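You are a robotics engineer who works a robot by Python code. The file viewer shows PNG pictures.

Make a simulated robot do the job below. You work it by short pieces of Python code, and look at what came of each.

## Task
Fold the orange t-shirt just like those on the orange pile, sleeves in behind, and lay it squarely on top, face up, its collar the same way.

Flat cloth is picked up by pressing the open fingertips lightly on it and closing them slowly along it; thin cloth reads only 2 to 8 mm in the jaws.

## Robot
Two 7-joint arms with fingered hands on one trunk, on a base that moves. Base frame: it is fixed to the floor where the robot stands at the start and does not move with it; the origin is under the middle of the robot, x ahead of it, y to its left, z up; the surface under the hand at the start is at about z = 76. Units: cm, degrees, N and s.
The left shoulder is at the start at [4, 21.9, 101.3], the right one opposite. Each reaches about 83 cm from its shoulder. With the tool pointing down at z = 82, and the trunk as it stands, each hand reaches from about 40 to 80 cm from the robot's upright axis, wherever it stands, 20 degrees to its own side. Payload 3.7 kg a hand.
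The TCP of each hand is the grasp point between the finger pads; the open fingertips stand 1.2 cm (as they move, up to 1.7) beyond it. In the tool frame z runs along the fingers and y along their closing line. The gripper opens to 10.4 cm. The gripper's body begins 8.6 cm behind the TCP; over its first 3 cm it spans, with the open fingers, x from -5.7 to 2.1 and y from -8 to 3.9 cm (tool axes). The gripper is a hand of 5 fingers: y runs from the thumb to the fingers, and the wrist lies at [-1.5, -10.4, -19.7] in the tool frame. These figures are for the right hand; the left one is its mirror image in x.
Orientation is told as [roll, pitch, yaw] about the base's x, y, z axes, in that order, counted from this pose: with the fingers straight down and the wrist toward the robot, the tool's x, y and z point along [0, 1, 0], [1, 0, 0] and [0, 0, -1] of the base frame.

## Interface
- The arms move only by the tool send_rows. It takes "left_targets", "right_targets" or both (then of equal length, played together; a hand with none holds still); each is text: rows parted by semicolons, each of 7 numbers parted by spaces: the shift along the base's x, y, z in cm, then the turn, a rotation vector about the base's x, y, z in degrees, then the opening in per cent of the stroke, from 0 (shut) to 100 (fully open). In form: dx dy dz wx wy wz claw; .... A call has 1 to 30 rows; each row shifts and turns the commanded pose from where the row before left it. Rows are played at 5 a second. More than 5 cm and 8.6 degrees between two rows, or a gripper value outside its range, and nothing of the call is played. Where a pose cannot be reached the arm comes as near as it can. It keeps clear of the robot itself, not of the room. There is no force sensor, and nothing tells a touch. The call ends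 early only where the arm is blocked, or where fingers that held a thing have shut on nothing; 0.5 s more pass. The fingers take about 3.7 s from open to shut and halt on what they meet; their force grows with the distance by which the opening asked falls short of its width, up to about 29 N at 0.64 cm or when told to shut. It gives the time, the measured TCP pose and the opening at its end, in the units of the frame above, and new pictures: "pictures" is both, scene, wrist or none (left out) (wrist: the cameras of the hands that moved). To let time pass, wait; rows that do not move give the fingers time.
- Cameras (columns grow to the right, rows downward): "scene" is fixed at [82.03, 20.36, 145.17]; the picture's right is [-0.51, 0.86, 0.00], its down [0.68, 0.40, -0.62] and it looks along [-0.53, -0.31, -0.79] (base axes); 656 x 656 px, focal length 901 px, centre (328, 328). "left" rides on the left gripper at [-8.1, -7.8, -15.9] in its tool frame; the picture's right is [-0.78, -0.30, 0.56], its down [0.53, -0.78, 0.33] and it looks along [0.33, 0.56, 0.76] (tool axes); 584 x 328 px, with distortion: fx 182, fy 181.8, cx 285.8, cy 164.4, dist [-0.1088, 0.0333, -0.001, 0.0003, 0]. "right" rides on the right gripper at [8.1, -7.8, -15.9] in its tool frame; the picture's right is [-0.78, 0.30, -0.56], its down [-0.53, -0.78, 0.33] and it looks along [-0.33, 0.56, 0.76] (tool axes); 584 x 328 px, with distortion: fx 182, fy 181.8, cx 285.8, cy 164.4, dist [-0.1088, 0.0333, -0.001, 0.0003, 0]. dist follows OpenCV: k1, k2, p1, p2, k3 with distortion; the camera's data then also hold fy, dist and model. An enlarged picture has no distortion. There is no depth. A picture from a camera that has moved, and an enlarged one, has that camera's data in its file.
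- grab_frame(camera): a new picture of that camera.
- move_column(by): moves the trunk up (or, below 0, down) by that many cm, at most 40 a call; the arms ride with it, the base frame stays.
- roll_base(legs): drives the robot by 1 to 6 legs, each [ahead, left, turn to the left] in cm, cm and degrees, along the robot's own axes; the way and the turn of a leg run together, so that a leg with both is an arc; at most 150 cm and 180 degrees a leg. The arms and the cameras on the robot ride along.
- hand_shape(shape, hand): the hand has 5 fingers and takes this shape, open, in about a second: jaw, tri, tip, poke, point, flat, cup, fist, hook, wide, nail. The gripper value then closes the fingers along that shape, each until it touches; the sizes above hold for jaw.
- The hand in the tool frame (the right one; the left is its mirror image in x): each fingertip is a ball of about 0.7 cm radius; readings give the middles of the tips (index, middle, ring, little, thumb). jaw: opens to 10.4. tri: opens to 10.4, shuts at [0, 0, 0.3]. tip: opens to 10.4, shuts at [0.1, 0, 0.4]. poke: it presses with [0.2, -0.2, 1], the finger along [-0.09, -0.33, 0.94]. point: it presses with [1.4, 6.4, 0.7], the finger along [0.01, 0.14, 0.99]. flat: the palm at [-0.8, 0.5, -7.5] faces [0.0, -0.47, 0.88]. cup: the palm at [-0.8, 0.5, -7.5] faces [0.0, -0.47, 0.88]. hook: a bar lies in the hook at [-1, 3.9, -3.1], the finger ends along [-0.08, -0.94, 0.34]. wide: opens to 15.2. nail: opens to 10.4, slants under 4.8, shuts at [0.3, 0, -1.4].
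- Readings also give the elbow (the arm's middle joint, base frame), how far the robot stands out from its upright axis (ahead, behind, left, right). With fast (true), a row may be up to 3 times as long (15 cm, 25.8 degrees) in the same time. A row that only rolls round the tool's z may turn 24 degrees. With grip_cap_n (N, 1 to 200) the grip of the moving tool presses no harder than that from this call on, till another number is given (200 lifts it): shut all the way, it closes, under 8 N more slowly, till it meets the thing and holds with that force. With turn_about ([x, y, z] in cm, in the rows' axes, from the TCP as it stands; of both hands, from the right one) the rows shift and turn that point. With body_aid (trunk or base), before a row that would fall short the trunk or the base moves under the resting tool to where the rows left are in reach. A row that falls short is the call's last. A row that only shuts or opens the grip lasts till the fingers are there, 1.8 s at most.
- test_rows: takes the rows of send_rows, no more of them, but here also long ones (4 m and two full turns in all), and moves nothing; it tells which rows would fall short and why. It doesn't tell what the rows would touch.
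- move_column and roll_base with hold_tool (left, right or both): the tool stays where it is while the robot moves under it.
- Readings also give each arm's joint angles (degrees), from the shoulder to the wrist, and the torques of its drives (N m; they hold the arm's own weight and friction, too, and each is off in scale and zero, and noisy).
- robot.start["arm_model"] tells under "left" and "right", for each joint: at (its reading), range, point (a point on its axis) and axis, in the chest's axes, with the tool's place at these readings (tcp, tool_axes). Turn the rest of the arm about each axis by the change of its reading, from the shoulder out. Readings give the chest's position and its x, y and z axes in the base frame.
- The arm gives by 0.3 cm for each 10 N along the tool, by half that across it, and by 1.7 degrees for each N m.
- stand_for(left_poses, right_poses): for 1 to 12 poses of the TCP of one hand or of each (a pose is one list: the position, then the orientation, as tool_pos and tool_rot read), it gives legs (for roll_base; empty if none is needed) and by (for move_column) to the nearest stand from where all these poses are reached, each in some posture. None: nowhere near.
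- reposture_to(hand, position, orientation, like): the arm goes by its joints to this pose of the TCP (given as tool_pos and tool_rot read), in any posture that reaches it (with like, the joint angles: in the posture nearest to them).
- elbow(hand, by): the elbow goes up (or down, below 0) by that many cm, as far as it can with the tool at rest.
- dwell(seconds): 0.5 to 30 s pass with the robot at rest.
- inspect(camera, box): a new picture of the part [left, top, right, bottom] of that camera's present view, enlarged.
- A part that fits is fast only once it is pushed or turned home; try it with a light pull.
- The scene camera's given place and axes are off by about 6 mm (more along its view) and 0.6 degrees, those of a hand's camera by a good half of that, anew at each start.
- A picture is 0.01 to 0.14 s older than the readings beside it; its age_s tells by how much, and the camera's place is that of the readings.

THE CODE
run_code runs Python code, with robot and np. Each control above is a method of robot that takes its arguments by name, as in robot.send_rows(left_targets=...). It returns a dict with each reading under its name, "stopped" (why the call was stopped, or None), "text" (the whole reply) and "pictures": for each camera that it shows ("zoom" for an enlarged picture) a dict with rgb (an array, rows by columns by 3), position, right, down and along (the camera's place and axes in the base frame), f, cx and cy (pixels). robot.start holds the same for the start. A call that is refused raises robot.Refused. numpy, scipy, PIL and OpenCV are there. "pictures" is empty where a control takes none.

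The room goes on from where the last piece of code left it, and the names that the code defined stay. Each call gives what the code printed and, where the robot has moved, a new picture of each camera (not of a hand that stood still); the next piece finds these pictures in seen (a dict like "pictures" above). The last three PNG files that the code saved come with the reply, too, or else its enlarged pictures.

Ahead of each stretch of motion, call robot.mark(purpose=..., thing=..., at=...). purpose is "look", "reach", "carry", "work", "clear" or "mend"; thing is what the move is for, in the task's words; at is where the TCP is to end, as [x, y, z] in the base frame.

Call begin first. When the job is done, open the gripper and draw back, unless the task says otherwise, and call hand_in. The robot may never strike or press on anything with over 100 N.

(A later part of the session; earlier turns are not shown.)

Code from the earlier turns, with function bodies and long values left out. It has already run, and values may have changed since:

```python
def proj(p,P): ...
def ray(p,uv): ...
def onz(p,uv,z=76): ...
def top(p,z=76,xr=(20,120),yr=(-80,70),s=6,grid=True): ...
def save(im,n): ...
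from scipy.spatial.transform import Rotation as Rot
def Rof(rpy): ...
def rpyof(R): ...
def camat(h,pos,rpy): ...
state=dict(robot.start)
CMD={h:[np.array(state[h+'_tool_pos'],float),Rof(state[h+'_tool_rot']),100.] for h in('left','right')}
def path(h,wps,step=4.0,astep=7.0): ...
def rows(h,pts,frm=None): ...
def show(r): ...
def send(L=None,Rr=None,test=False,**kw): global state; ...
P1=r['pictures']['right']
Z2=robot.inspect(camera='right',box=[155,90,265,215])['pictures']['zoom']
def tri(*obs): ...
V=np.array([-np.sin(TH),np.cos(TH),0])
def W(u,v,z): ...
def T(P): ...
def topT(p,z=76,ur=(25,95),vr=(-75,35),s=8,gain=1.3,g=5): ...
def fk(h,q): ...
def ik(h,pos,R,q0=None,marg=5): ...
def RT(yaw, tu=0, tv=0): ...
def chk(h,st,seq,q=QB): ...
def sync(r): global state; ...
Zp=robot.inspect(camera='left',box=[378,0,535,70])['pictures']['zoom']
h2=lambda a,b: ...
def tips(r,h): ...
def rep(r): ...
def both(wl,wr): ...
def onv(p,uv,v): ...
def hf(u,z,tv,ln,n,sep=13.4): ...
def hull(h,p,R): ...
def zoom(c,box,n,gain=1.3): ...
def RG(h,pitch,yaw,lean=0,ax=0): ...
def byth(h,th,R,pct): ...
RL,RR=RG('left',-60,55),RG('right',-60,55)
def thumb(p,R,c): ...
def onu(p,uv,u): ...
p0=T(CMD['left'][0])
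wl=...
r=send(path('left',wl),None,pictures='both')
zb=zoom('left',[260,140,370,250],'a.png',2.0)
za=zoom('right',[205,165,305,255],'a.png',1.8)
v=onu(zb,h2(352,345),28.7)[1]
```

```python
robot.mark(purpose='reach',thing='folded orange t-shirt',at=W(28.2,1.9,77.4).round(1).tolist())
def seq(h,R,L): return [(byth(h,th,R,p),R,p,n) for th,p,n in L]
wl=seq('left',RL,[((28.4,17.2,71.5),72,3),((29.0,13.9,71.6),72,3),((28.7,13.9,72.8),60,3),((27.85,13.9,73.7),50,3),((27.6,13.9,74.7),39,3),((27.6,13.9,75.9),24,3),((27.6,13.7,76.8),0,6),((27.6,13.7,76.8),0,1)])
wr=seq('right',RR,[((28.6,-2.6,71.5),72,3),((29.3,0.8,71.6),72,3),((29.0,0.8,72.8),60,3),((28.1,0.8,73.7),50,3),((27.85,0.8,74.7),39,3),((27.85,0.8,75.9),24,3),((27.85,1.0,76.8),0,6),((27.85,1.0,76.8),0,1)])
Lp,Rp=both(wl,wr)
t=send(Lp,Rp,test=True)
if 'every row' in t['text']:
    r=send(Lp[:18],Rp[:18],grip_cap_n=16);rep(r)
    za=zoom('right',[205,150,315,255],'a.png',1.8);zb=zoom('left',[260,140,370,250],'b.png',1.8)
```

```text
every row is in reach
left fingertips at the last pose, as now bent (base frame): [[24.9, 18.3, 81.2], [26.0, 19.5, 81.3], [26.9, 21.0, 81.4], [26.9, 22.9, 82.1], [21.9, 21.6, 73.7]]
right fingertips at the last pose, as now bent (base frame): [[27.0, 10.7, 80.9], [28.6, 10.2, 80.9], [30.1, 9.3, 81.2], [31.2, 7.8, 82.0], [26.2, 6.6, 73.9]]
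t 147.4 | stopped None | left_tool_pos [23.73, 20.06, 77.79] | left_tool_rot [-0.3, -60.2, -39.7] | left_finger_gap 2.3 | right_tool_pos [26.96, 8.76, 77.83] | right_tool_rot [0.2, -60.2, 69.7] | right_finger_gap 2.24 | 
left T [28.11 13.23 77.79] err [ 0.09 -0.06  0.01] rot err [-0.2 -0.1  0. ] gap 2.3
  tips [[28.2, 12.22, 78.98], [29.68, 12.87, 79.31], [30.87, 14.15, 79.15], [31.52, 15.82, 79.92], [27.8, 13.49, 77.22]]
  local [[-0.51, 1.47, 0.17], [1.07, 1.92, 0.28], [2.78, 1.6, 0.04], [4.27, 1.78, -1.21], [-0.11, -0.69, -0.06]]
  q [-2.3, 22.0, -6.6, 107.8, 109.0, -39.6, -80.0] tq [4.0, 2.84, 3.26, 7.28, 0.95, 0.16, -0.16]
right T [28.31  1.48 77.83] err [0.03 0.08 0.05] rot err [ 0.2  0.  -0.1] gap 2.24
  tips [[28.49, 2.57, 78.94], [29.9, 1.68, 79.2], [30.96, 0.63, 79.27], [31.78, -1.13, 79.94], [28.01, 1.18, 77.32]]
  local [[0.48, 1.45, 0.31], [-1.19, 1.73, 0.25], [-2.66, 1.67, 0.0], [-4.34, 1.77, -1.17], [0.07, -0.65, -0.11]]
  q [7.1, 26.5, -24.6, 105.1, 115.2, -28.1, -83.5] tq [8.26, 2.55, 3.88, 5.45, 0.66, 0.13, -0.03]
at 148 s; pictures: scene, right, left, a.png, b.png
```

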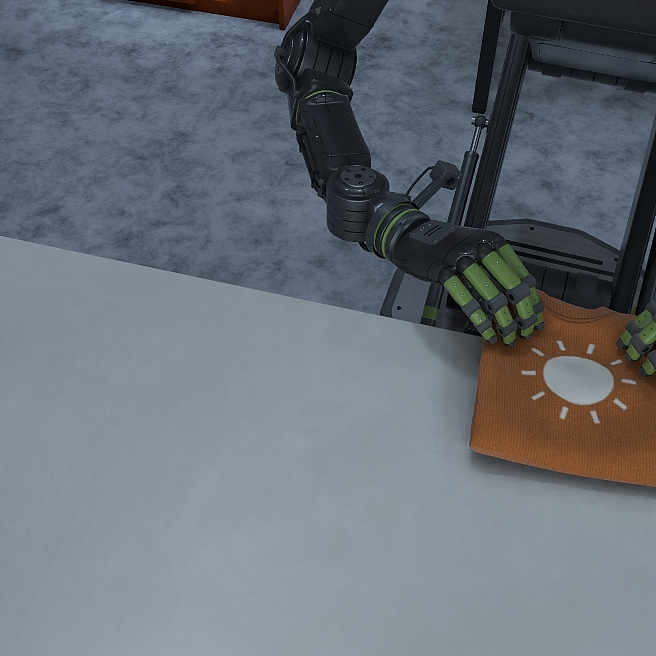

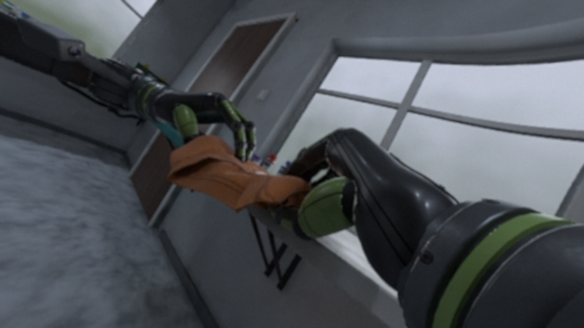

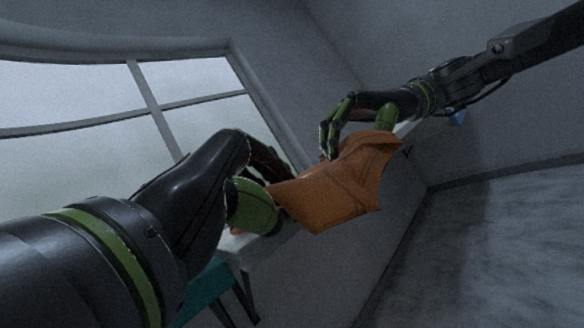

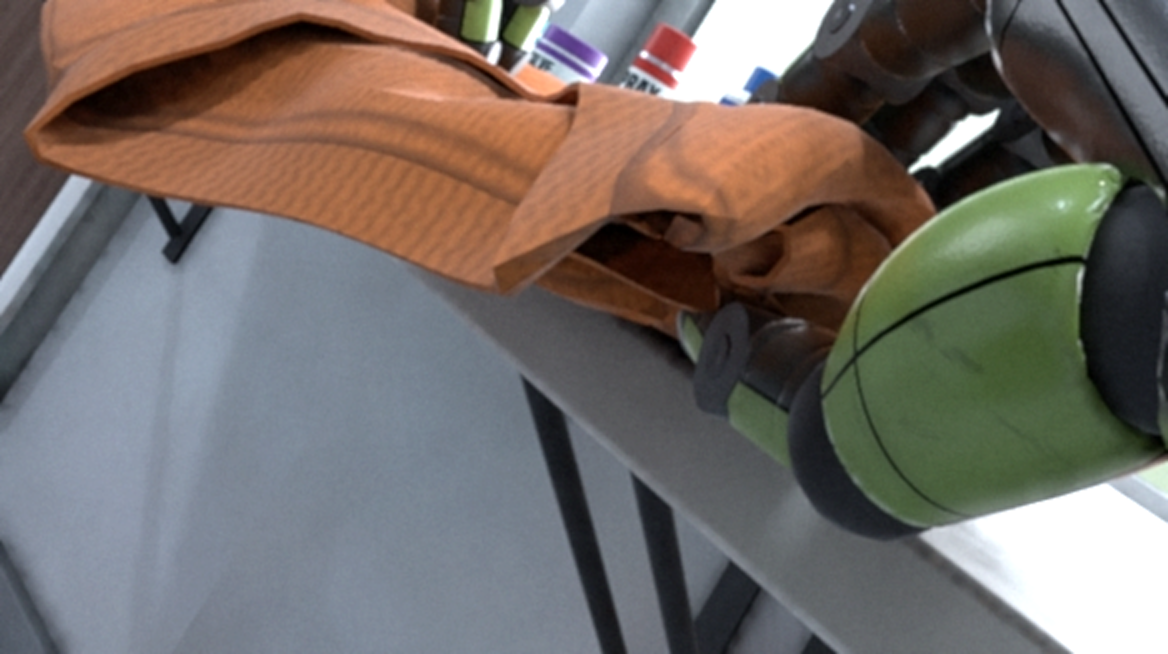

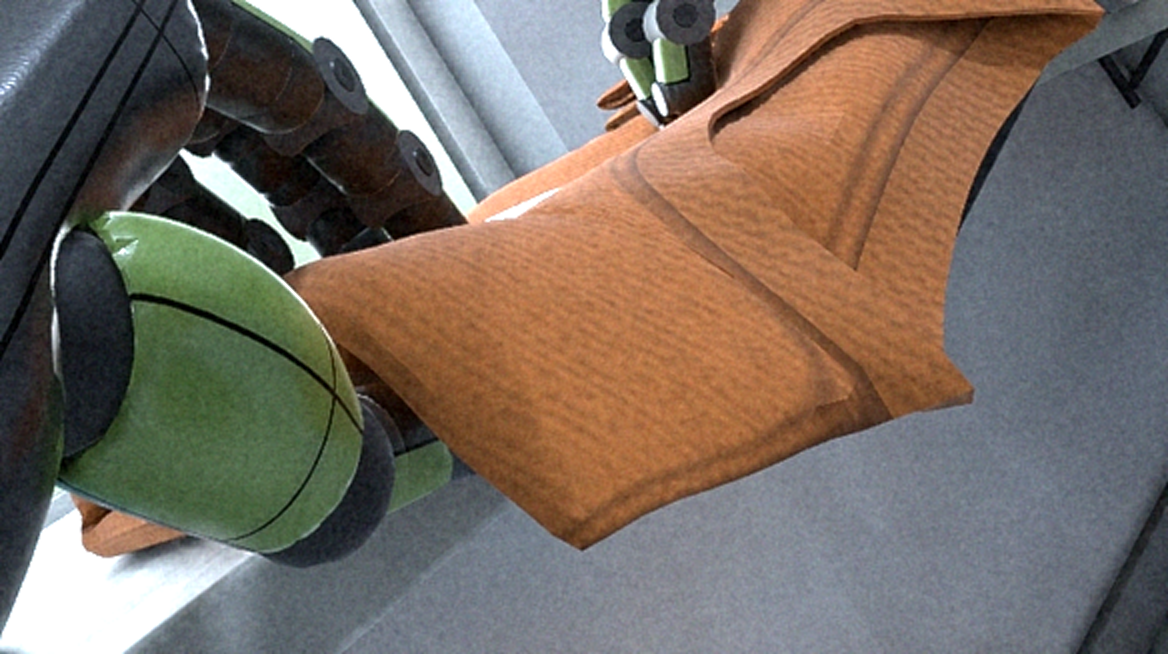

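```python
wl=[(W(27.95,13.3,77.8),None,0,6),(None,None,0,1)]
wr=[(W(28.2,1.4,77.8),None,0,6),(None,None,0,1)]
r=send(*both(wl,wr));rep(r)
robot.mark(purpose='carry',thing='folded orange t-shirt',at=W(59.5,-58,84).round(1).tolist())
wl=[(W(29,13.4,86),RG('left',-55,55),0,5)]
wr=[(W(29.25,1.3,86),RG('right',-55,55),0,5)]
r=send(*both(wl,wr),pictures='both');rep(r)
za=zoom('right',[185,140,335,300],'a.png',1.8);zb=zoom('left',[240,140,390,300],'b.png',1.8)
```

```text
t 151.2 | stopped None | left_tool_pos [23.73, 20.04, 77.85] | left_tool_rot [-0.3, -60.2, -39.7] | left_finger_gap 0.82 | right_tool_pos [26.97, 8.75, 77.83] | right_tool_rot [0.2, -60.2, 69.8] | right_finger_gap 0.86 | 
left T [28.11 13.22 77.85] err [ 0.16 -0.08  0.05] rot err [-0.2 -0.1  0. ] gap 0.82
  tips [[28.16, 12.12, 78.74], [29.54, 13.05, 78.66], [30.68, 14.43, 78.46], [31.27, 16.18, 79.25], [27.92, 13.31, 77.24]]
  local [[-0.59, 1.23, 0.36], [1.07, 1.18, 0.43], [2.8, 0.77, 0.11], [4.29, 0.92, -1.23], [-0.1, -0.62, 0.14]]
  q [-2.3, 22.0, -6.6, 107.8, 109.0, -39.7, -79.9] tq [3.62, 3.62, 2.83, 7.43, 0.76, 0.19, -0.09]
right T [28.32  1.47 77.83] err [0.12 0.07 0.03] rot err [ 0.2  0.  -0. ] gap 0.86
  tips [[28.43, 2.63, 78.67], [29.64, 1.65, 78.65], [30.89, 0.31, 78.46], [31.49, -1.44, 79.29], [28.16, 1.41, 76.99]]
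  local [[0.57, 1.23, 0.46], [-0.98, 1.16, 0.38], [-2.77, 0.81, 0.14], [-4.27, 0.99, -1.22], [0.09, -0.8, 0.3]]
  q [7.1, 26.4, -24.5, 105.0, 115.2, -28.1, -83.7] tq [7.74, 2.81, 3.87, 5.52, 0.58, 0.15, 0.0]
t 152.9 | stopped None | left_tool_pos [24.74, 20.43, 85.95] | left_tool_rot [-0.3, -55.1, -39.9] | left_finger_gap 0.58 | right_tool_pos [28.05, 8.92, 85.99] | right_tool_rot [0.0, -55.1, 70.1] | right_finger_gap 0.7 | 
left T [29.18 13.33 85.95] err [ 0.18 -0.07 -0.05] rot err [-0.2  0.  -0.1] gap 0.58
  tips [[29.27, 12.18, 86.75], [30.65, 13.1, 86.67], [31.51, 14.65, 86.31], [32.45, 16.32, 87.23], [29.11, 13.4, 85.35]]
  local [[-0.59, 1.23, 0.36], [1.07, 1.18, 0.43], [2.66, 0.44, -0.01], [4.39, 0.72, -1.22], [-0.02, -0.55, 0.26]]
  q [8.7, 36.2, -13.5, 118.9, 91.6, -31.1, -45.2] tq [4.61, 4.47, 5.63, 5.65, 0.5, 0.94, -0.18]
right T [29.4   1.36 85.99] err [ 0.15  0.06 -0.01] rot err [ 0.1 -0.   0.1] gap 0.7
  tips [[29.36, 2.58, 86.62], [30.89, 1.44, 86.63], [31.93, 0.15, 86.47], [32.59, -1.52, 87.28], [29.21, 1.23, 85.16]]
  local [[0.73, 1.08, 0.44], [-1.17, 1.05, 0.39], [-2.76, 0.66, 0.1], [-4.26, 0.75, -1.18], [0.09, -0.8, 0.3]]
  q [29.1, 44.5, -43.8, 115.7, 90.3, -12.2, -36.7] tq [10.66, 4.31, 6.41, 4.12, 0.17, 1.13, -0.02]
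at 153 s; pictures: scene, right, left, a.png, b.png
```

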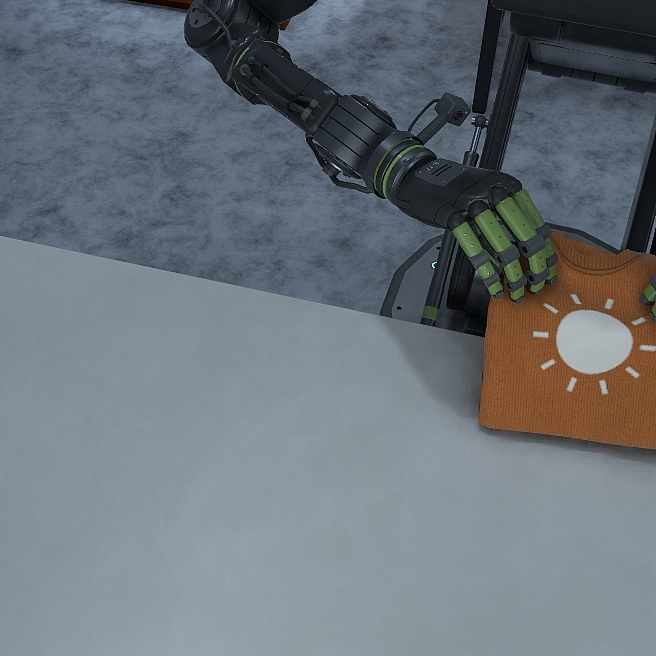

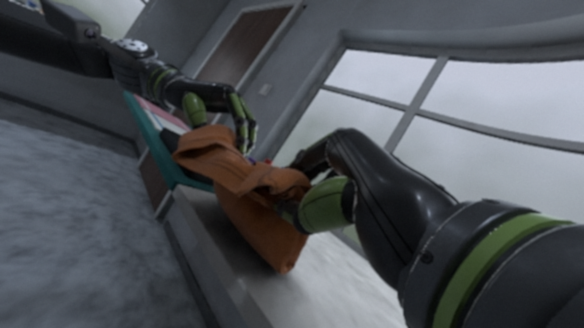

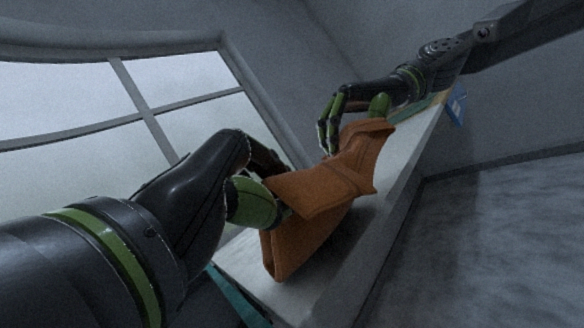

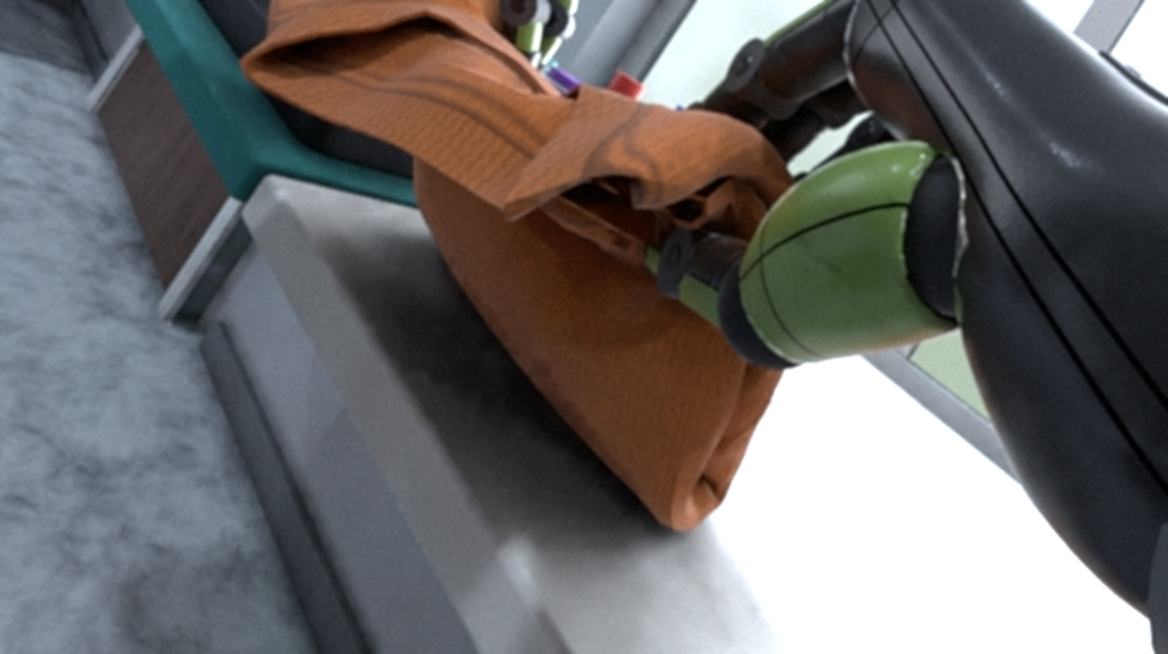

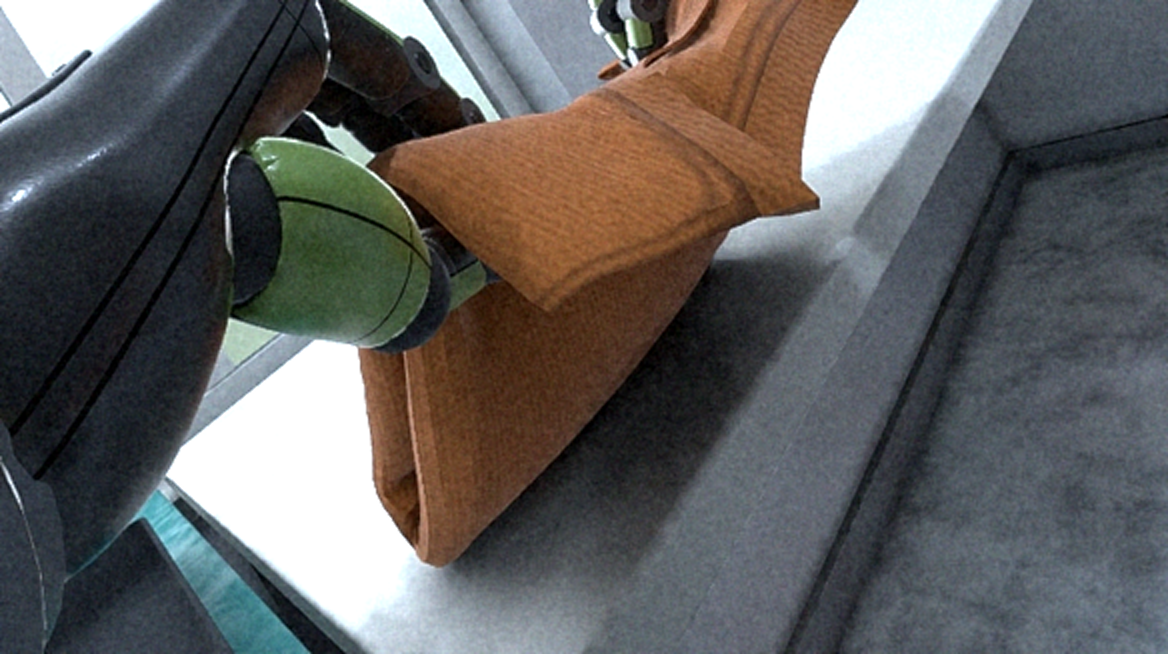

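```python
L=seen['left']
print([T(onz(L,uv,0)).round(0).tolist() for uv in [(424,180),(580,152),(370,300)]])
zz=zoom('left',[380,40,520,190],'a.png',1.6)
save(topT(P1,z=76,ur=(20,95),vr=(-150,-35),s=7,g=10),'b.png')
def RC(h,tv,pitch=-55,yaw=55): return Rot.from_rotvec(V*np.radians(tv)).as_matrix()@RG(h,pitch,yaw)
qL=state['left_joint angles'];qR=state['right_joint angles']
for u0 in (2,7):
  st=(u0,-52.6,0,103.7);print(st)
  for h,q,v in (('left',qL,-46.6),('right',qR,-58.6)):
    print(h,*chk(h,st,[((u0+50,v,101),RC(h,25)),((76,v,100),RC(h,20)),((70,v,95),RC(h,15)),((63.3,v,84.5),RC(h,0)),((61,v+(8 if h=='left' else -8),85),RC(h,0))],q),sep='\n    ')
```

```text
[[93.0, -167.0, 0.0], [12.0, -157.0, 0.0], [94.0, -31.0, 0.0]]
(2, -52.6, 0, 103.7)
left
    0.0 [48, 33, -21, 112, 76, -61, 12] el[27, -14, 87]
    0.0 [81, 6, -15, 25, 86, -60, -50] el[37, -28, 101]
    0.0 [57, 13, -15, 64, 83, -57, -38] el[33, -24, 89]
    0.0 [32, 11, -8, 81, 89, -51, -64] el[24, -25, 78]
    0.0 [28, 19, -1, 85, 96, -58, -64] el[22, -20, 78]
right
    0.0 [60, 47, -41, 112, 84, -43, 17] el[26, -97, 94]
    0.0 [82, 9, -29, 25, 100, -57, -50] el[37, -78, 101]
    0.0 [61, 20, -30, 64, 96, -48, -38] el[33, -84, 90]
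    0.0 [34, 20, -21, 81, 101, -41, -65] el[24, -85, 80]
    0.0 [29, 28, -13, 85, 108, -48, -67] el[21, -89, 80]
(7, -52.6, 0, 103.7)
left
    0.0 [48, 33, -21, 112, 76, -61, 12] el[32, -14, 87]
    0.0 [67, 14, -21, 57, 84, -59, -30] el[40, -24, 94]
    0.0 [50, 19, -19, 81, 82, -54, -27] el[35, -21, 86]
    0.0 [24, 17, -12, 95, 89, -46, -57] el[25, -22, 77]
    0.0 [19, 24, -2, 97, 99, -53, -60] el[22, -18, 77]
right
    0.0 [60, 47, -41, 112, 84, -43, 17] el[31, -97, 94]
    0.0 [71, 20, -36, 57, 97, -51, -30] el[40, -84, 95]
    0.0 [55, 29, -35, 81, 94, -42, -26] el[35, -89, 89]
    0.0 [28, 27, -24, 95, 100, -34, -58] el[26, -88, 79]
    0.0 [21, 34, -13, 97, 110, -42, -63] el[22, -92, 80]
at 153 s; pictures: a.png, b.png
```

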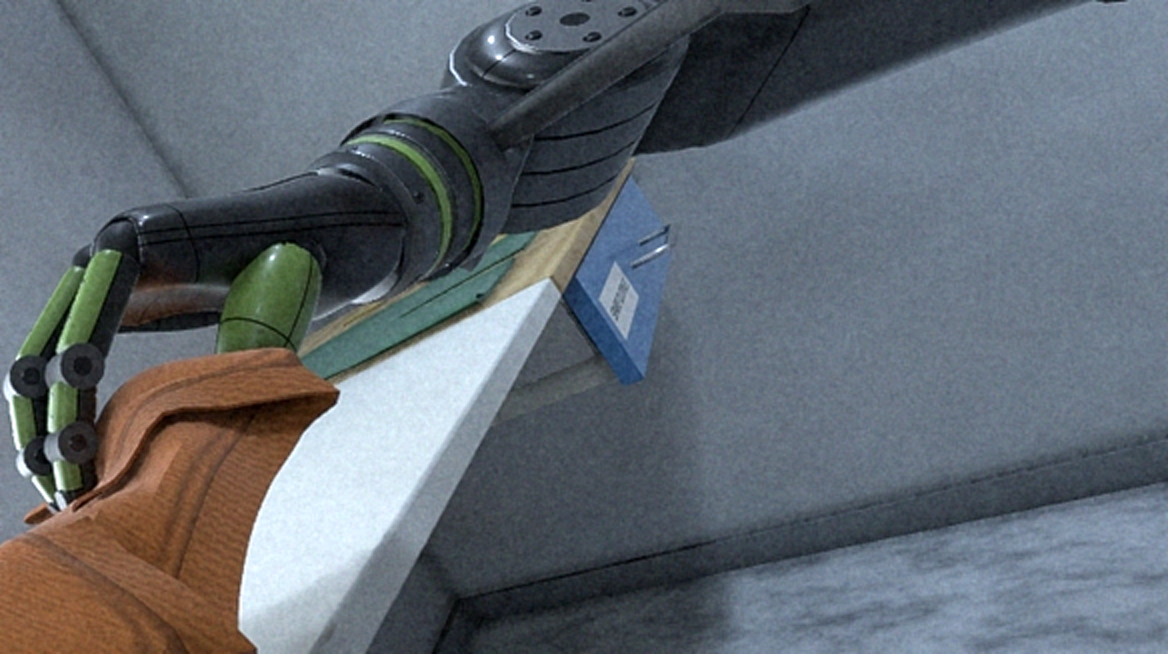

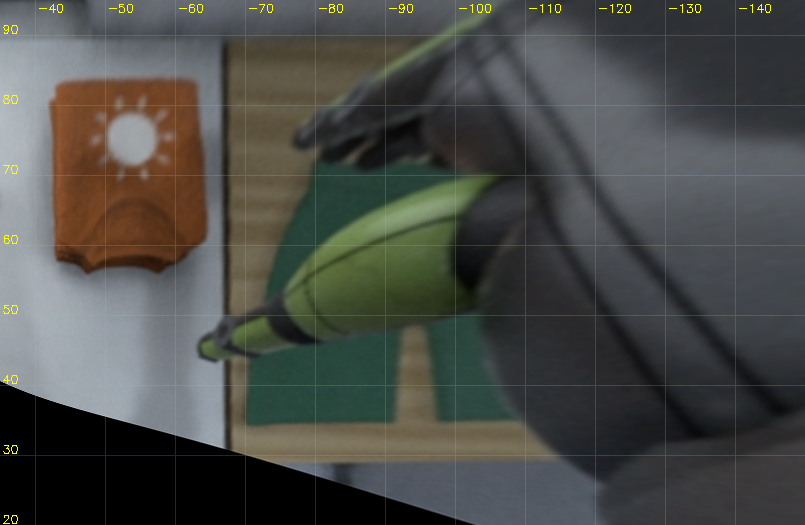

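```python
for u0,zc in ((7,116),(10,118)):
  st=(u0,-52.6,0,zc);print(st)
  for h,q,v in (('left',qL,-46.6),('right',qR,-58.6)):
    print(h,*chk(h,st,[((u0+48,v,102),RC(h,20)),((76,v,100),RC(h,20)),((70,v,95),RC(h,15)),((63.3,v,84.5),RC(h,3)),((61,v+(8 if h=='left' else -8),85),RC(h,3))],q),sep='\n    ')
print(state['trunk travel left (down, up)'],state['left_elbow'],state['right_elbow'])
```

```text
(7, -52.6, 0, 116)
left
    0.0 [26, 33, -18, 117, 74, -49, -5] el[24, -14, 93]
    0.0 [55, 11, -17, 54, 87, -55, -46] el[38, -25, 100]
    0.0 [38, 14, -15, 74, 87, -51, -48] el[32, -23, 93]
    0.0 [18, 9, -6, 78, 97, -51, -81] el[23, -26, 87]
    0.0 [15, 17, 0, 81, 103, -58, -81] el[20, -22, 87]
right
    0.0 [37, 48, -38, 117, 78, -30, 3] el[25, -97, 99]
    0.0 [58, 17, -30, 54, 99, -49, -46] el[38, -83, 101]
    0.0 [42, 22, -28, 74, 98, -42, -48] el[32, -86, 95]
    0.0 [20, 16, -16, 78, 107, -43, -83] el[23, -83, 88]
    0.0 [15, 24, -9, 81, 113, -50, -83] el[20, -87, 88]
(10, -52.6, 0, 118)
left
    0.0 [23, 32, -19, 116, 75, -47, -9] el[26, -14, 94]
    0.0 [48, 15, -18, 65, 87, -53, -42] el[38, -23, 99]
    0.0 [32, 17, -16, 81, 87, -49, -47] el[32, -22, 93]
    0.0 [13, 10, -7, 82, 99, -50, -83] el[23, -25, 88]
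    0.0 [9, 17, 0, 84, 105, -57, -84] el[20, -21, 88]
right
    0.0 [35, 48, -40, 116, 79, -28, -1] el[28, -97, 101]
    0.0 [52, 21, -32, 65, 99, -45, -42] el[38, -85, 101]
    0.0 [36, 26, -30, 81, 99, -38, -47] el[32, -87, 96]
    0.0 [14, 17, -16, 82, 109, -42, -86] el[23, -83, 89]
    0.0 [9, 25, -9, 85, 115, -49, -87] el[20, -88, 90]
[-27.7, 19.5] [-17.99, 42.4, 78.59] [7.19, -37.43, 84.01]
at 153 s; pictures: none, as the robot has not moved
```

```python
robot.mark(purpose='carry',thing='folded orange t-shirt',at=W(63.3,-58.6,84.5).round(1).tolist())
r=robot.move_column(by=14);sync(r);rep(r)
zb=zoom('left',[240,140,400,328],'b.png',1.8);zc=zoom('scene',[440,60,656,400],'c.png')
```

```text
left T [29.22 13.35 99.89] err [0. 0. 0.] rot err [0. 0. 0.] gap 0.58
  tips [[29.31, 12.2, 100.69], [30.69, 13.12, 100.61], [31.54, 14.68, 100.25], [32.49, 16.35, 101.17], [29.15, 13.42, 99.29]]
  local [[-0.59, 1.23, 0.36], [1.07, 1.18, 0.43], [2.66, 0.44, -0.01], [4.39, 0.72, -1.22], [-0.02, -0.55, 0.26]]
  q [8.4, 36.2, -13.5, 118.7, 92.1, -31.0, -46.0] tq [5.24, 5.3, 5.3, 6.4, 0.31, 0.93, -0.09]
right T [29.48  1.4  99.91] err [0. 0. 0.] rot err [0. 0. 0.] gap 0.7
  tips [[29.44, 2.62, 100.54], [30.96, 1.48, 100.55], [32.0, 0.2, 100.39], [32.66, -1.48, 101.2], [29.28, 1.28, 99.08]]
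  local [[0.73, 1.08, 0.44], [-1.17, 1.05, 0.39], [-2.76, 0.66, 0.1], [-4.26, 0.75, -1.18], [0.09, -0.8, 0.3]]
  q [29.0, 44.4, -44.0, 115.5, 91.1, -11.9, -37.8] tq [10.62, 5.25, 6.56, 3.95, 0.1, 1.02, 0.07]
at 156 s; pictures: scene, right, left, b.png, c.png
```

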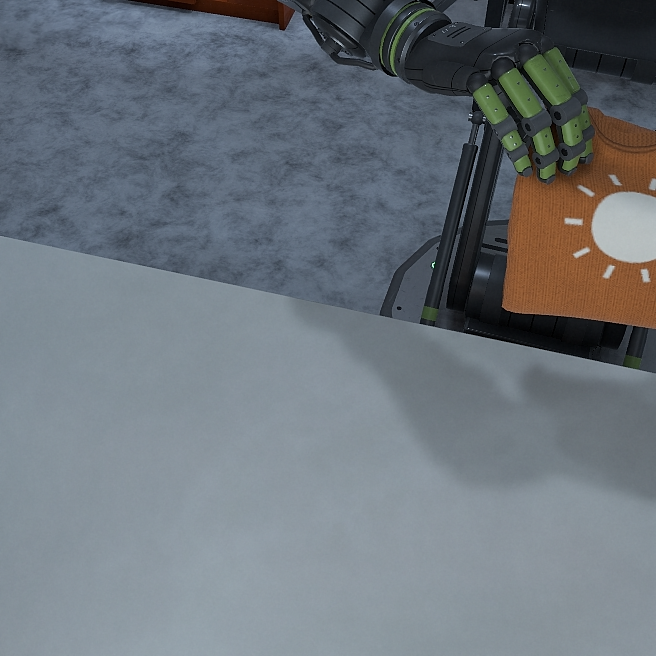

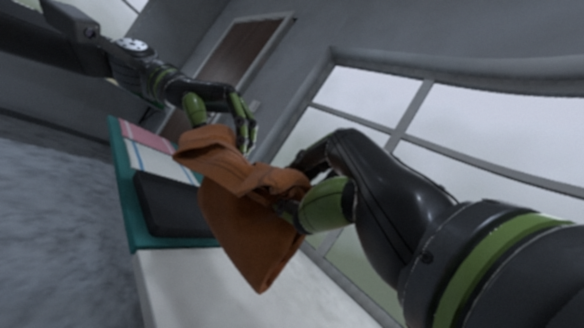

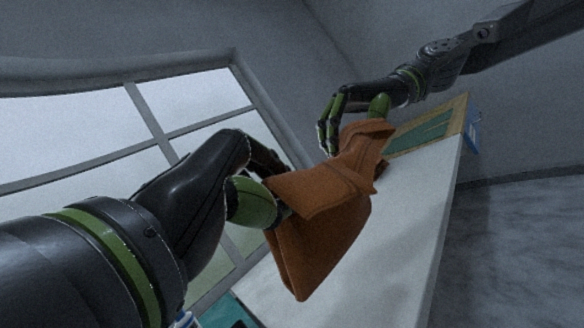

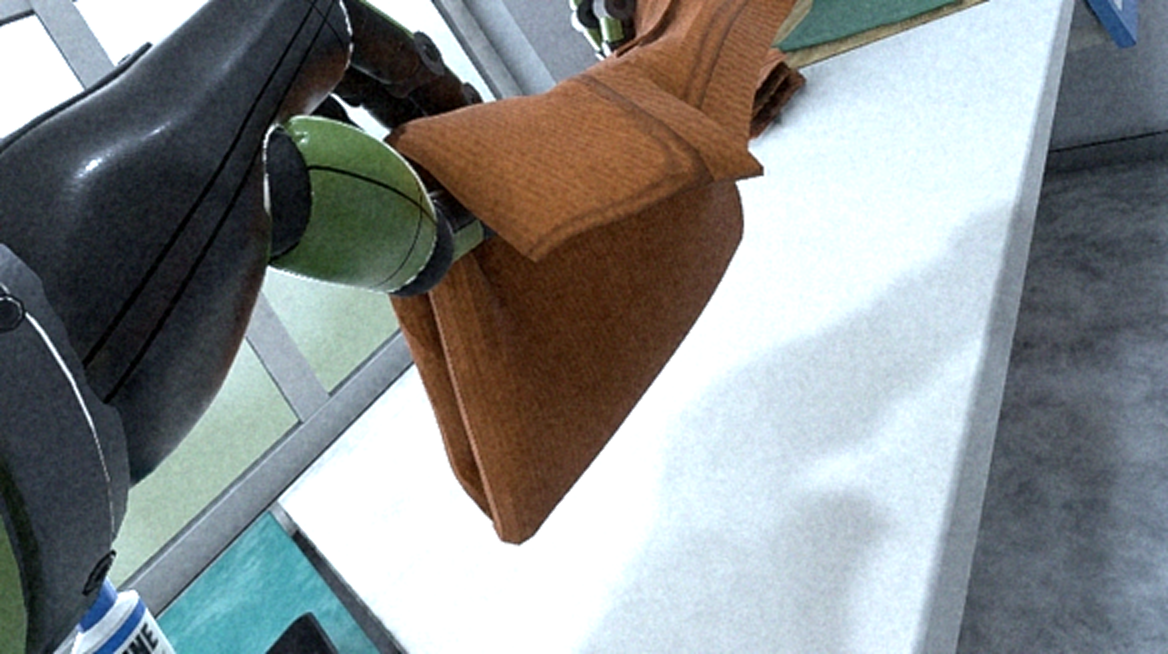

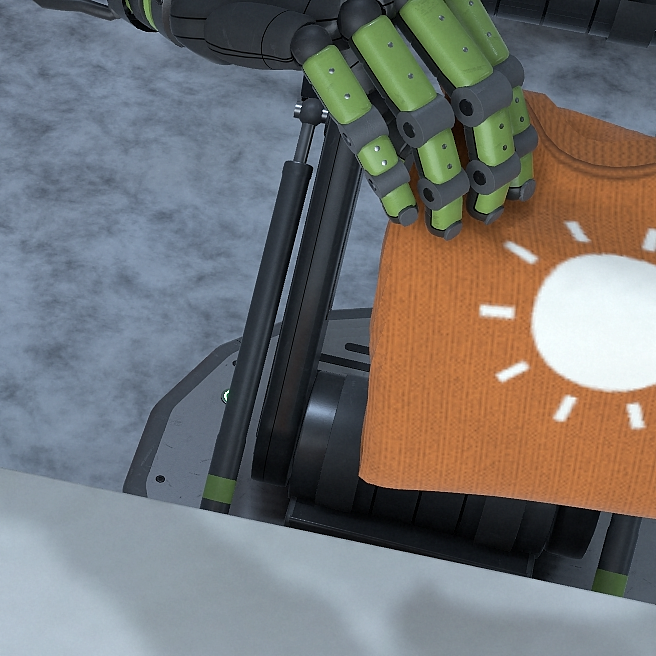

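```python
H=dict(seen)
X,e=tri((H['scene'],(503,310)),(H['right'],(262,294)));print('foldR',T(X).round(1),e)
print('foldL',onv(H['left'],(303,302),16.3).round(1),onv(H['left'],(303,302),17).round(1))
X,e=tri((H['left'],(303,302)),(H['right'],(199,198)));print('foldL',T(X).round(1),e)
for n,a,b in [('colR',(241,196),(390,139)),('colL',(173,158),(376,192))]:
    X,e=tri((H['right'],a),(H['left'],b));print(n,T(X).round(1),e)
r=robot.roll_base(legs=[[25.0,-58.2,2.1]]);sync(r);rep(r)
x,y,hd=r['robot x, y, heading'];print('stand',T([x,y,0]),hd-15)
```

```text
foldR [35.1 -0.5 87.5] [0.31, 0.31]
foldL [36.1 16.3 86.6] [33.6 17.  88.3]
foldL [32.6 17.4 89.5] [0.42, 0.42]
colR [22.8  0.7 98.8] [0.31, 0.31]
colL [21.7 10.4 96.9] [0.12, 0.12]
left T [ 52.24 -44.57  99.96] err [0. 0. 0.] rot err [0. 0. 0.] gap 0.58
  tips [[52.36, -45.72, 100.76], [53.72, -44.77, 100.68], [54.54, -43.2, 100.32], [55.44, -41.5, 101.24], [52.17, -44.5, 99.36]]
  local [[-0.59, 1.23, 0.36], [1.07, 1.18, 0.43], [2.66, 0.44, -0.01], [4.39, 0.72, -1.22], [-0.02, -0.55, 0.26]]
  q [8.6, 36.2, -13.6, 118.8, 91.8, -30.9, -45.6] tq [4.79, 4.69, 5.23, 6.44, 0.37, 0.95, -0.1]
right T [ 52.71 -56.48 100.01] err [0. 0. 0.] rot err [0. 0. 0.] gap 0.7
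  tips [[52.65, -55.26, 100.64], [54.19, -56.36, 100.65], [55.26, -57.63, 100.49], [55.95, -59.29, 101.3], [52.52, -56.6, 99.18]]
  local [[0.73, 1.08, 0.44], [-1.17, 1.05, 0.39], [-2.76, 0.66, 0.1], [-4.26, 0.75, -1.18], [0.09, -0.8, 0.3]]
  q [29.1, 44.5, -44.0, 115.6, 90.7, -11.9, -37.3] tq [10.17, 4.66, 6.69, 4.11, 0.07, 1.05, 0.04]
stand [  5.27261945 -53.11448657   0.        ] -0.8000000000000007
at 160 s; pictures: scene, right, left
```

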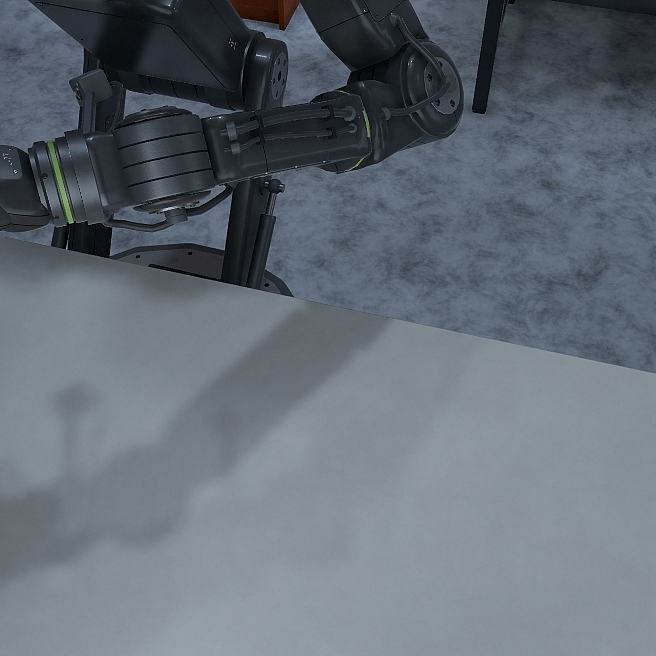

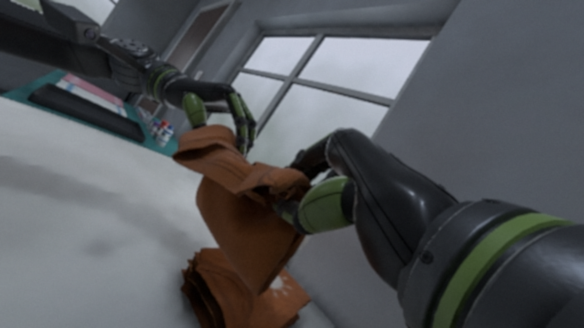

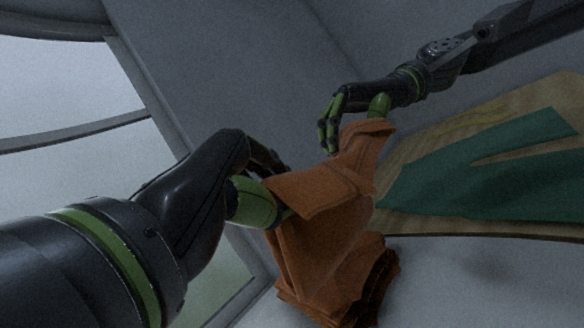

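```python
za=zoom('right',[170,225,330,328],'a.png',2.2);zb=zoom('left',[265,220,420,328],'b.png',2.4)
save(np.hstack([topT(zb,z=82,ur=(48,85),vr=(-68,-36),s=18,gain=2.4),topT(za,z=82,ur=(48,85),vr=(-68,-36),s=18,gain=2.2)]),'c.png')
print(T(za['position']),T(zb['position']))
```

```text
[ 36.19732692 -66.55641234 102.7       ] [ 35.29236723 -35.27634924 102.6       ]
at 160 s; pictures: a.png, b.png, c.png
```

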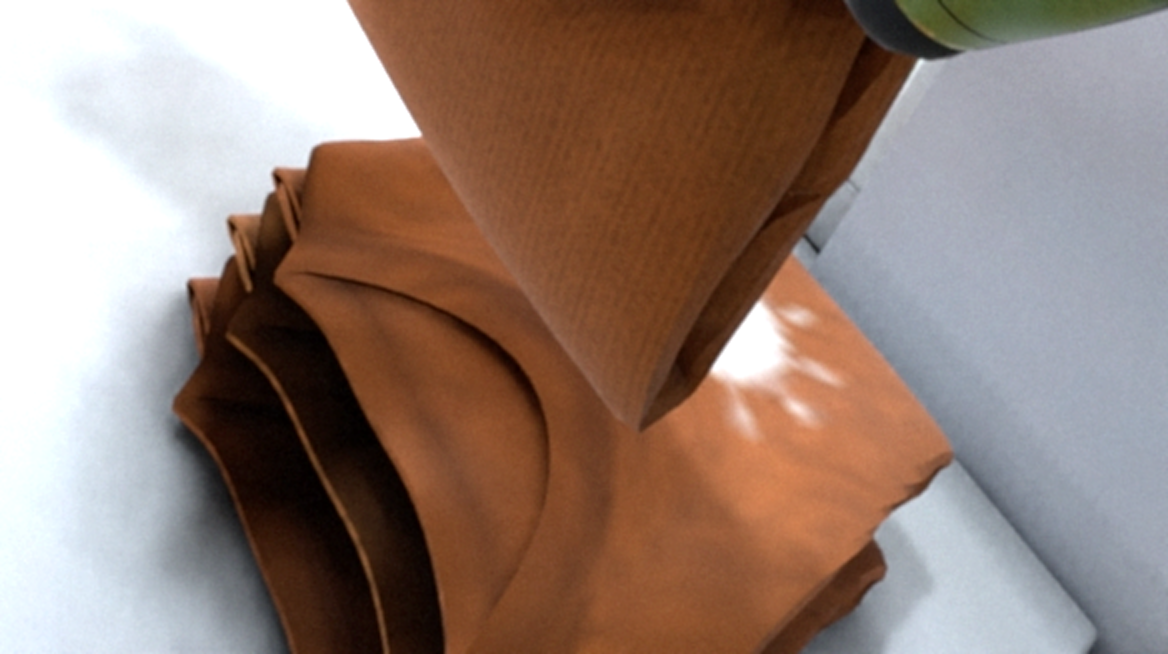

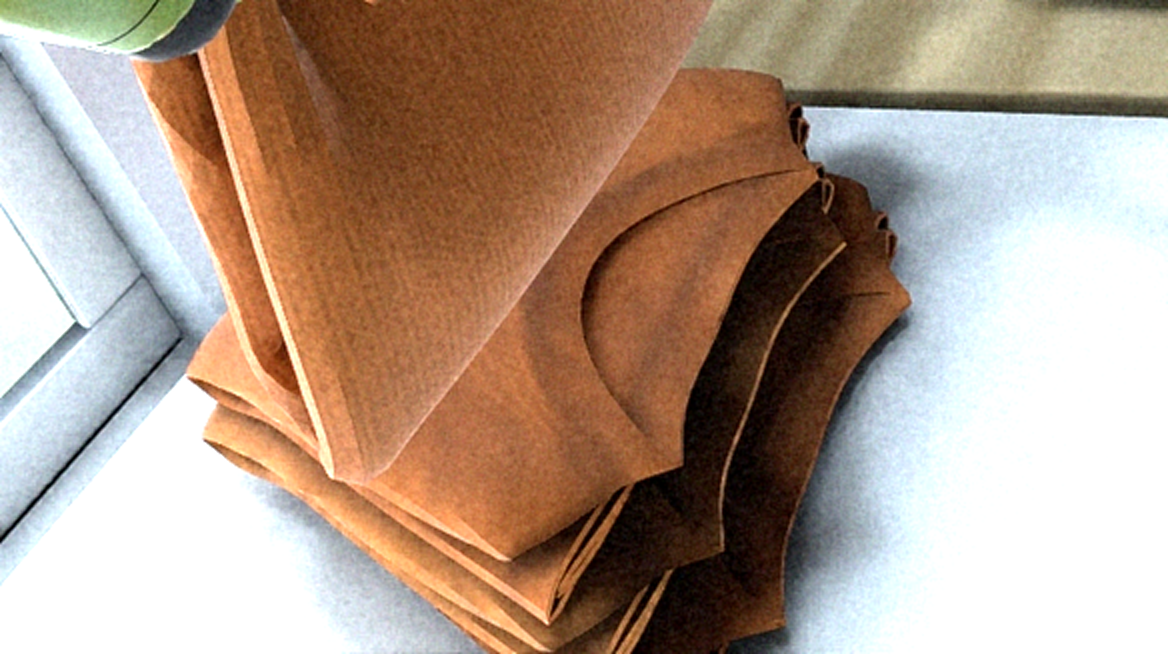

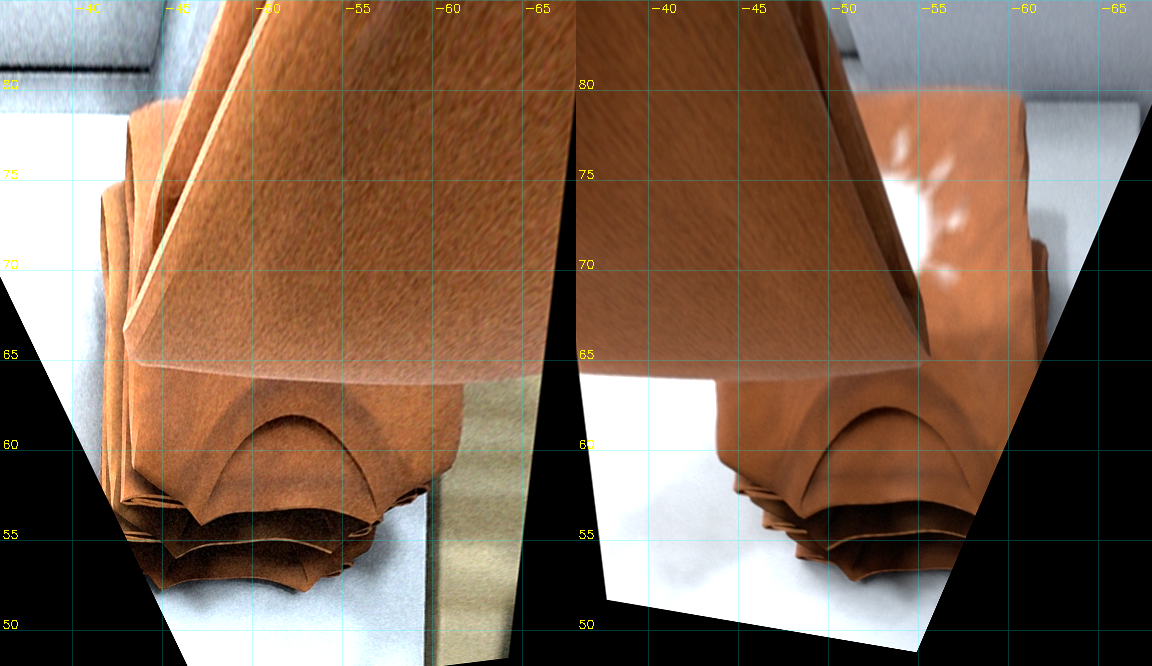

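```python
for n,a,b in [('colL',(275,277),(682,465)),('shL',(315,146),(510,560)),('hemL',(274,170),(553,622)),('midcolL',(227,334),(722,548)),('botcolL',(173,407),(783,627)),('neck',(548,440),(583,310))]:
    X,e=tri((za,h2(*a)),(zb,h2(*b)));print(n,T(X).round(1),e)
for z in (81.5,82,82.5,83):
    print(z,'farL',T(onz(zb,h2(187,376),z)).round(1),'farR',T(onz(za,h2(951,458),z)).round(1),'shR',T(onz(zb,h2(781,78),z)).round(1),'colR',T(onz(zb,h2(820,176),z)).round(1))
print('farL',[ (T(x[0]).round(1),x[1]) for x in [tri((zb,h2(187,376)),(Zp,h2(67,207)),(Z2,h2(419,58)))]])
print('farR',[ (T(x[0]).round(1),x[1]) for x in [tri((za,h2(951,458)),(Z2,h2(804,174)))]])
print('table corner',T(onz(za,h2(1097,635),76.6)).round(1), T(onz(Z2,h2(848,114),76.6)).round(1))
print('packet R',onv(za,h2(638,430),-58.4).round(1),'L',onv(zb,h2(333,478),-41.5).round(1),onv(zb,h2(333,478),-41).round(1))
```

```text
colL [ 57.  -47.8  81. ] [0.18, 0.18]
shL [ 59.7 -43.7  81.6] [0.18, 0.18]
hemL [ 59.  -43.4  80.4] [0.24, 0.24]
midcolL [ 57.1 -47.5  78.8] [0.15, 0.15]
botcolL [ 56.8 -47.5  76.6] [0.17, 0.17]
neck [ 65.8 -53.1  78.6] [0.18, 0.18]
81.5 farL [ 79.2 -43.3  81.5] farR [ 80.1 -60.8  81.5] shR [ 59.5 -61.7  81.5] colR [ 56.3 -57.2  81.5]
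82 farL [ 78.2 -43.1  82. ] farR [ 79.1 -60.9  82. ] shR [ 58.9 -61.1  82. ] colR [ 55.8 -56.7  82. ]
82.5 farL [ 77.2 -42.9  82.5] farR [ 78.1 -61.1  82.5] shR [ 58.4 -60.4  82.5] colR [ 55.3 -56.2  82.5]
83 farL [ 76.1 -42.7  83. ] farR [ 77.  -61.2  83. ] shR [ 57.8 -59.8  83. ] colR [ 54.8 -55.7  83. ]
farL [(array([ 76.3, -42.9,  83. ]), [0.18, 0.21, 0.19])]
farR [(array([ 77.9, -60.8,  82.2]), [0.47, 0.47])]
table corner [ 90.3 -67.6  76.6] [ 88.7 -66.5  76.6]
packet R [ 57.9 -58.4  87.2] L [ 60.9 -41.5  85.7] [ 58.9 -41.   87. ]
at 160 s; pictures: none, as the robot has not moved
```

```python
robot.mark(purpose='carry',thing='folded orange t-shirt',at=W(64.4,-58.7,83.5).round(1).tolist())
def pl(u,z,pitch,n,c=0,vc=-52.75,sep=11.95,du=0):
    return (W(u-du,vc+sep/2,z),RG('left',pitch,55),c,n),(W(u+du,vc-sep/2,z),RG('right',pitch,55),c,n)
ws=[pl(62,100,-55,4),pl(72,99,-55,4),pl(75.3,97.3,-55,3),pl(73,93.8,-55,3),pl(69.2,90.2,-55,4),pl(66.2,86.8,-53,3),pl(64.4,83.6,-50,3)]
wl,wr=[w[0] for w in ws],[w[1] for w in ws]
t=send(*both(wl,wr),test=True)
if 'every row' in t['text']:
    r=send(*both(wl[:5],wr[:5]),pictures='wrist');rep(r);print(T(r['left_elbow']),T(r['right_elbow']))
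    za=zoom('right',[160,130,340,328],'a.png',2.0);zb=zoom('left',[240,130,420,328],'b.png',2.2)
```

```text
every row is in reach
left fingertips at the last pose, as now bent (base frame): [[74.6, -29.7, 84.3], [75.7, -28.4, 84.3], [76.2, -26.7, 84.0], [76.6, -24.9, 85.0], [73.9, -28.5, 83.1]]
right fingertips at the last pose, as now bent (base frame): [[76.9, -38.9, 84.2], [78.6, -39.5, 84.2], [80.1, -40.6, 84.0], [81.2, -41.9, 85.0], [77.0, -40.4, 82.9]]
t 165.0 | stopped None | left_tool_pos [78.82, -27.31, 90.26] | left_tool_rot [0.0, -54.9, -40.3] | left_finger_gap 0.58 | right_tool_pos [81.88, -38.83, 90.24] | right_tool_rot [0.1, -55.1, 70.0] | right_finger_gap 0.68 | 
left T [ 69.07 -46.78  90.26] err [-0.13 -0.    0.06] rot err [ 0.1  0.1 -0.3] gap 0.58
  tips [[69.15, -47.94, 91.06], [70.54, -46.99, 90.93], [71.39, -45.47, 90.63], [72.34, -43.8, 91.55], [68.99, -46.71, 89.66]]
  local [[-0.59, 1.23, 0.36], [1.09, 1.13, 0.44], [2.66, 0.44, -0.01], [4.39, 0.72, -1.22], [-0.02, -0.55, 0.26]]
  q [32.6, 12.8, -12.8, 64.0, 106.4, -48.6, -86.1] tq [8.8, 1.85, 2.91, 8.16, 0.96, 0.1, -0.07]
right T [ 69.04 -58.7   90.24] err [-0.16  0.03  0.04] rot err [0.1 0.  0.1] gap 0.68
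  tips [[69.0, -57.48, 90.87], [70.53, -58.61, 90.88], [71.57, -59.9, 90.72], [72.2, -61.58, 91.47], [68.84, -58.82, 89.41]]
  local [[0.73, 1.08, 0.44], [-1.17, 1.05, 0.39], [-2.76, 0.66, 0.1], [-4.24, 0.69, -1.16], [0.09, -0.8, 0.3]]
  q [36.5, 15.9, -25.7, 61.6, 119.3, -42.4, -90.9] tq [15.38, 0.94, 3.87, 5.09, 0.79, 0.1, 0.09]
[ 28.21061146 -24.96200315  93.01      ] [ 28.53316778 -83.22060043  94.4       ]
at 165 s; pictures: scene, right, left, a.png, b.png
```

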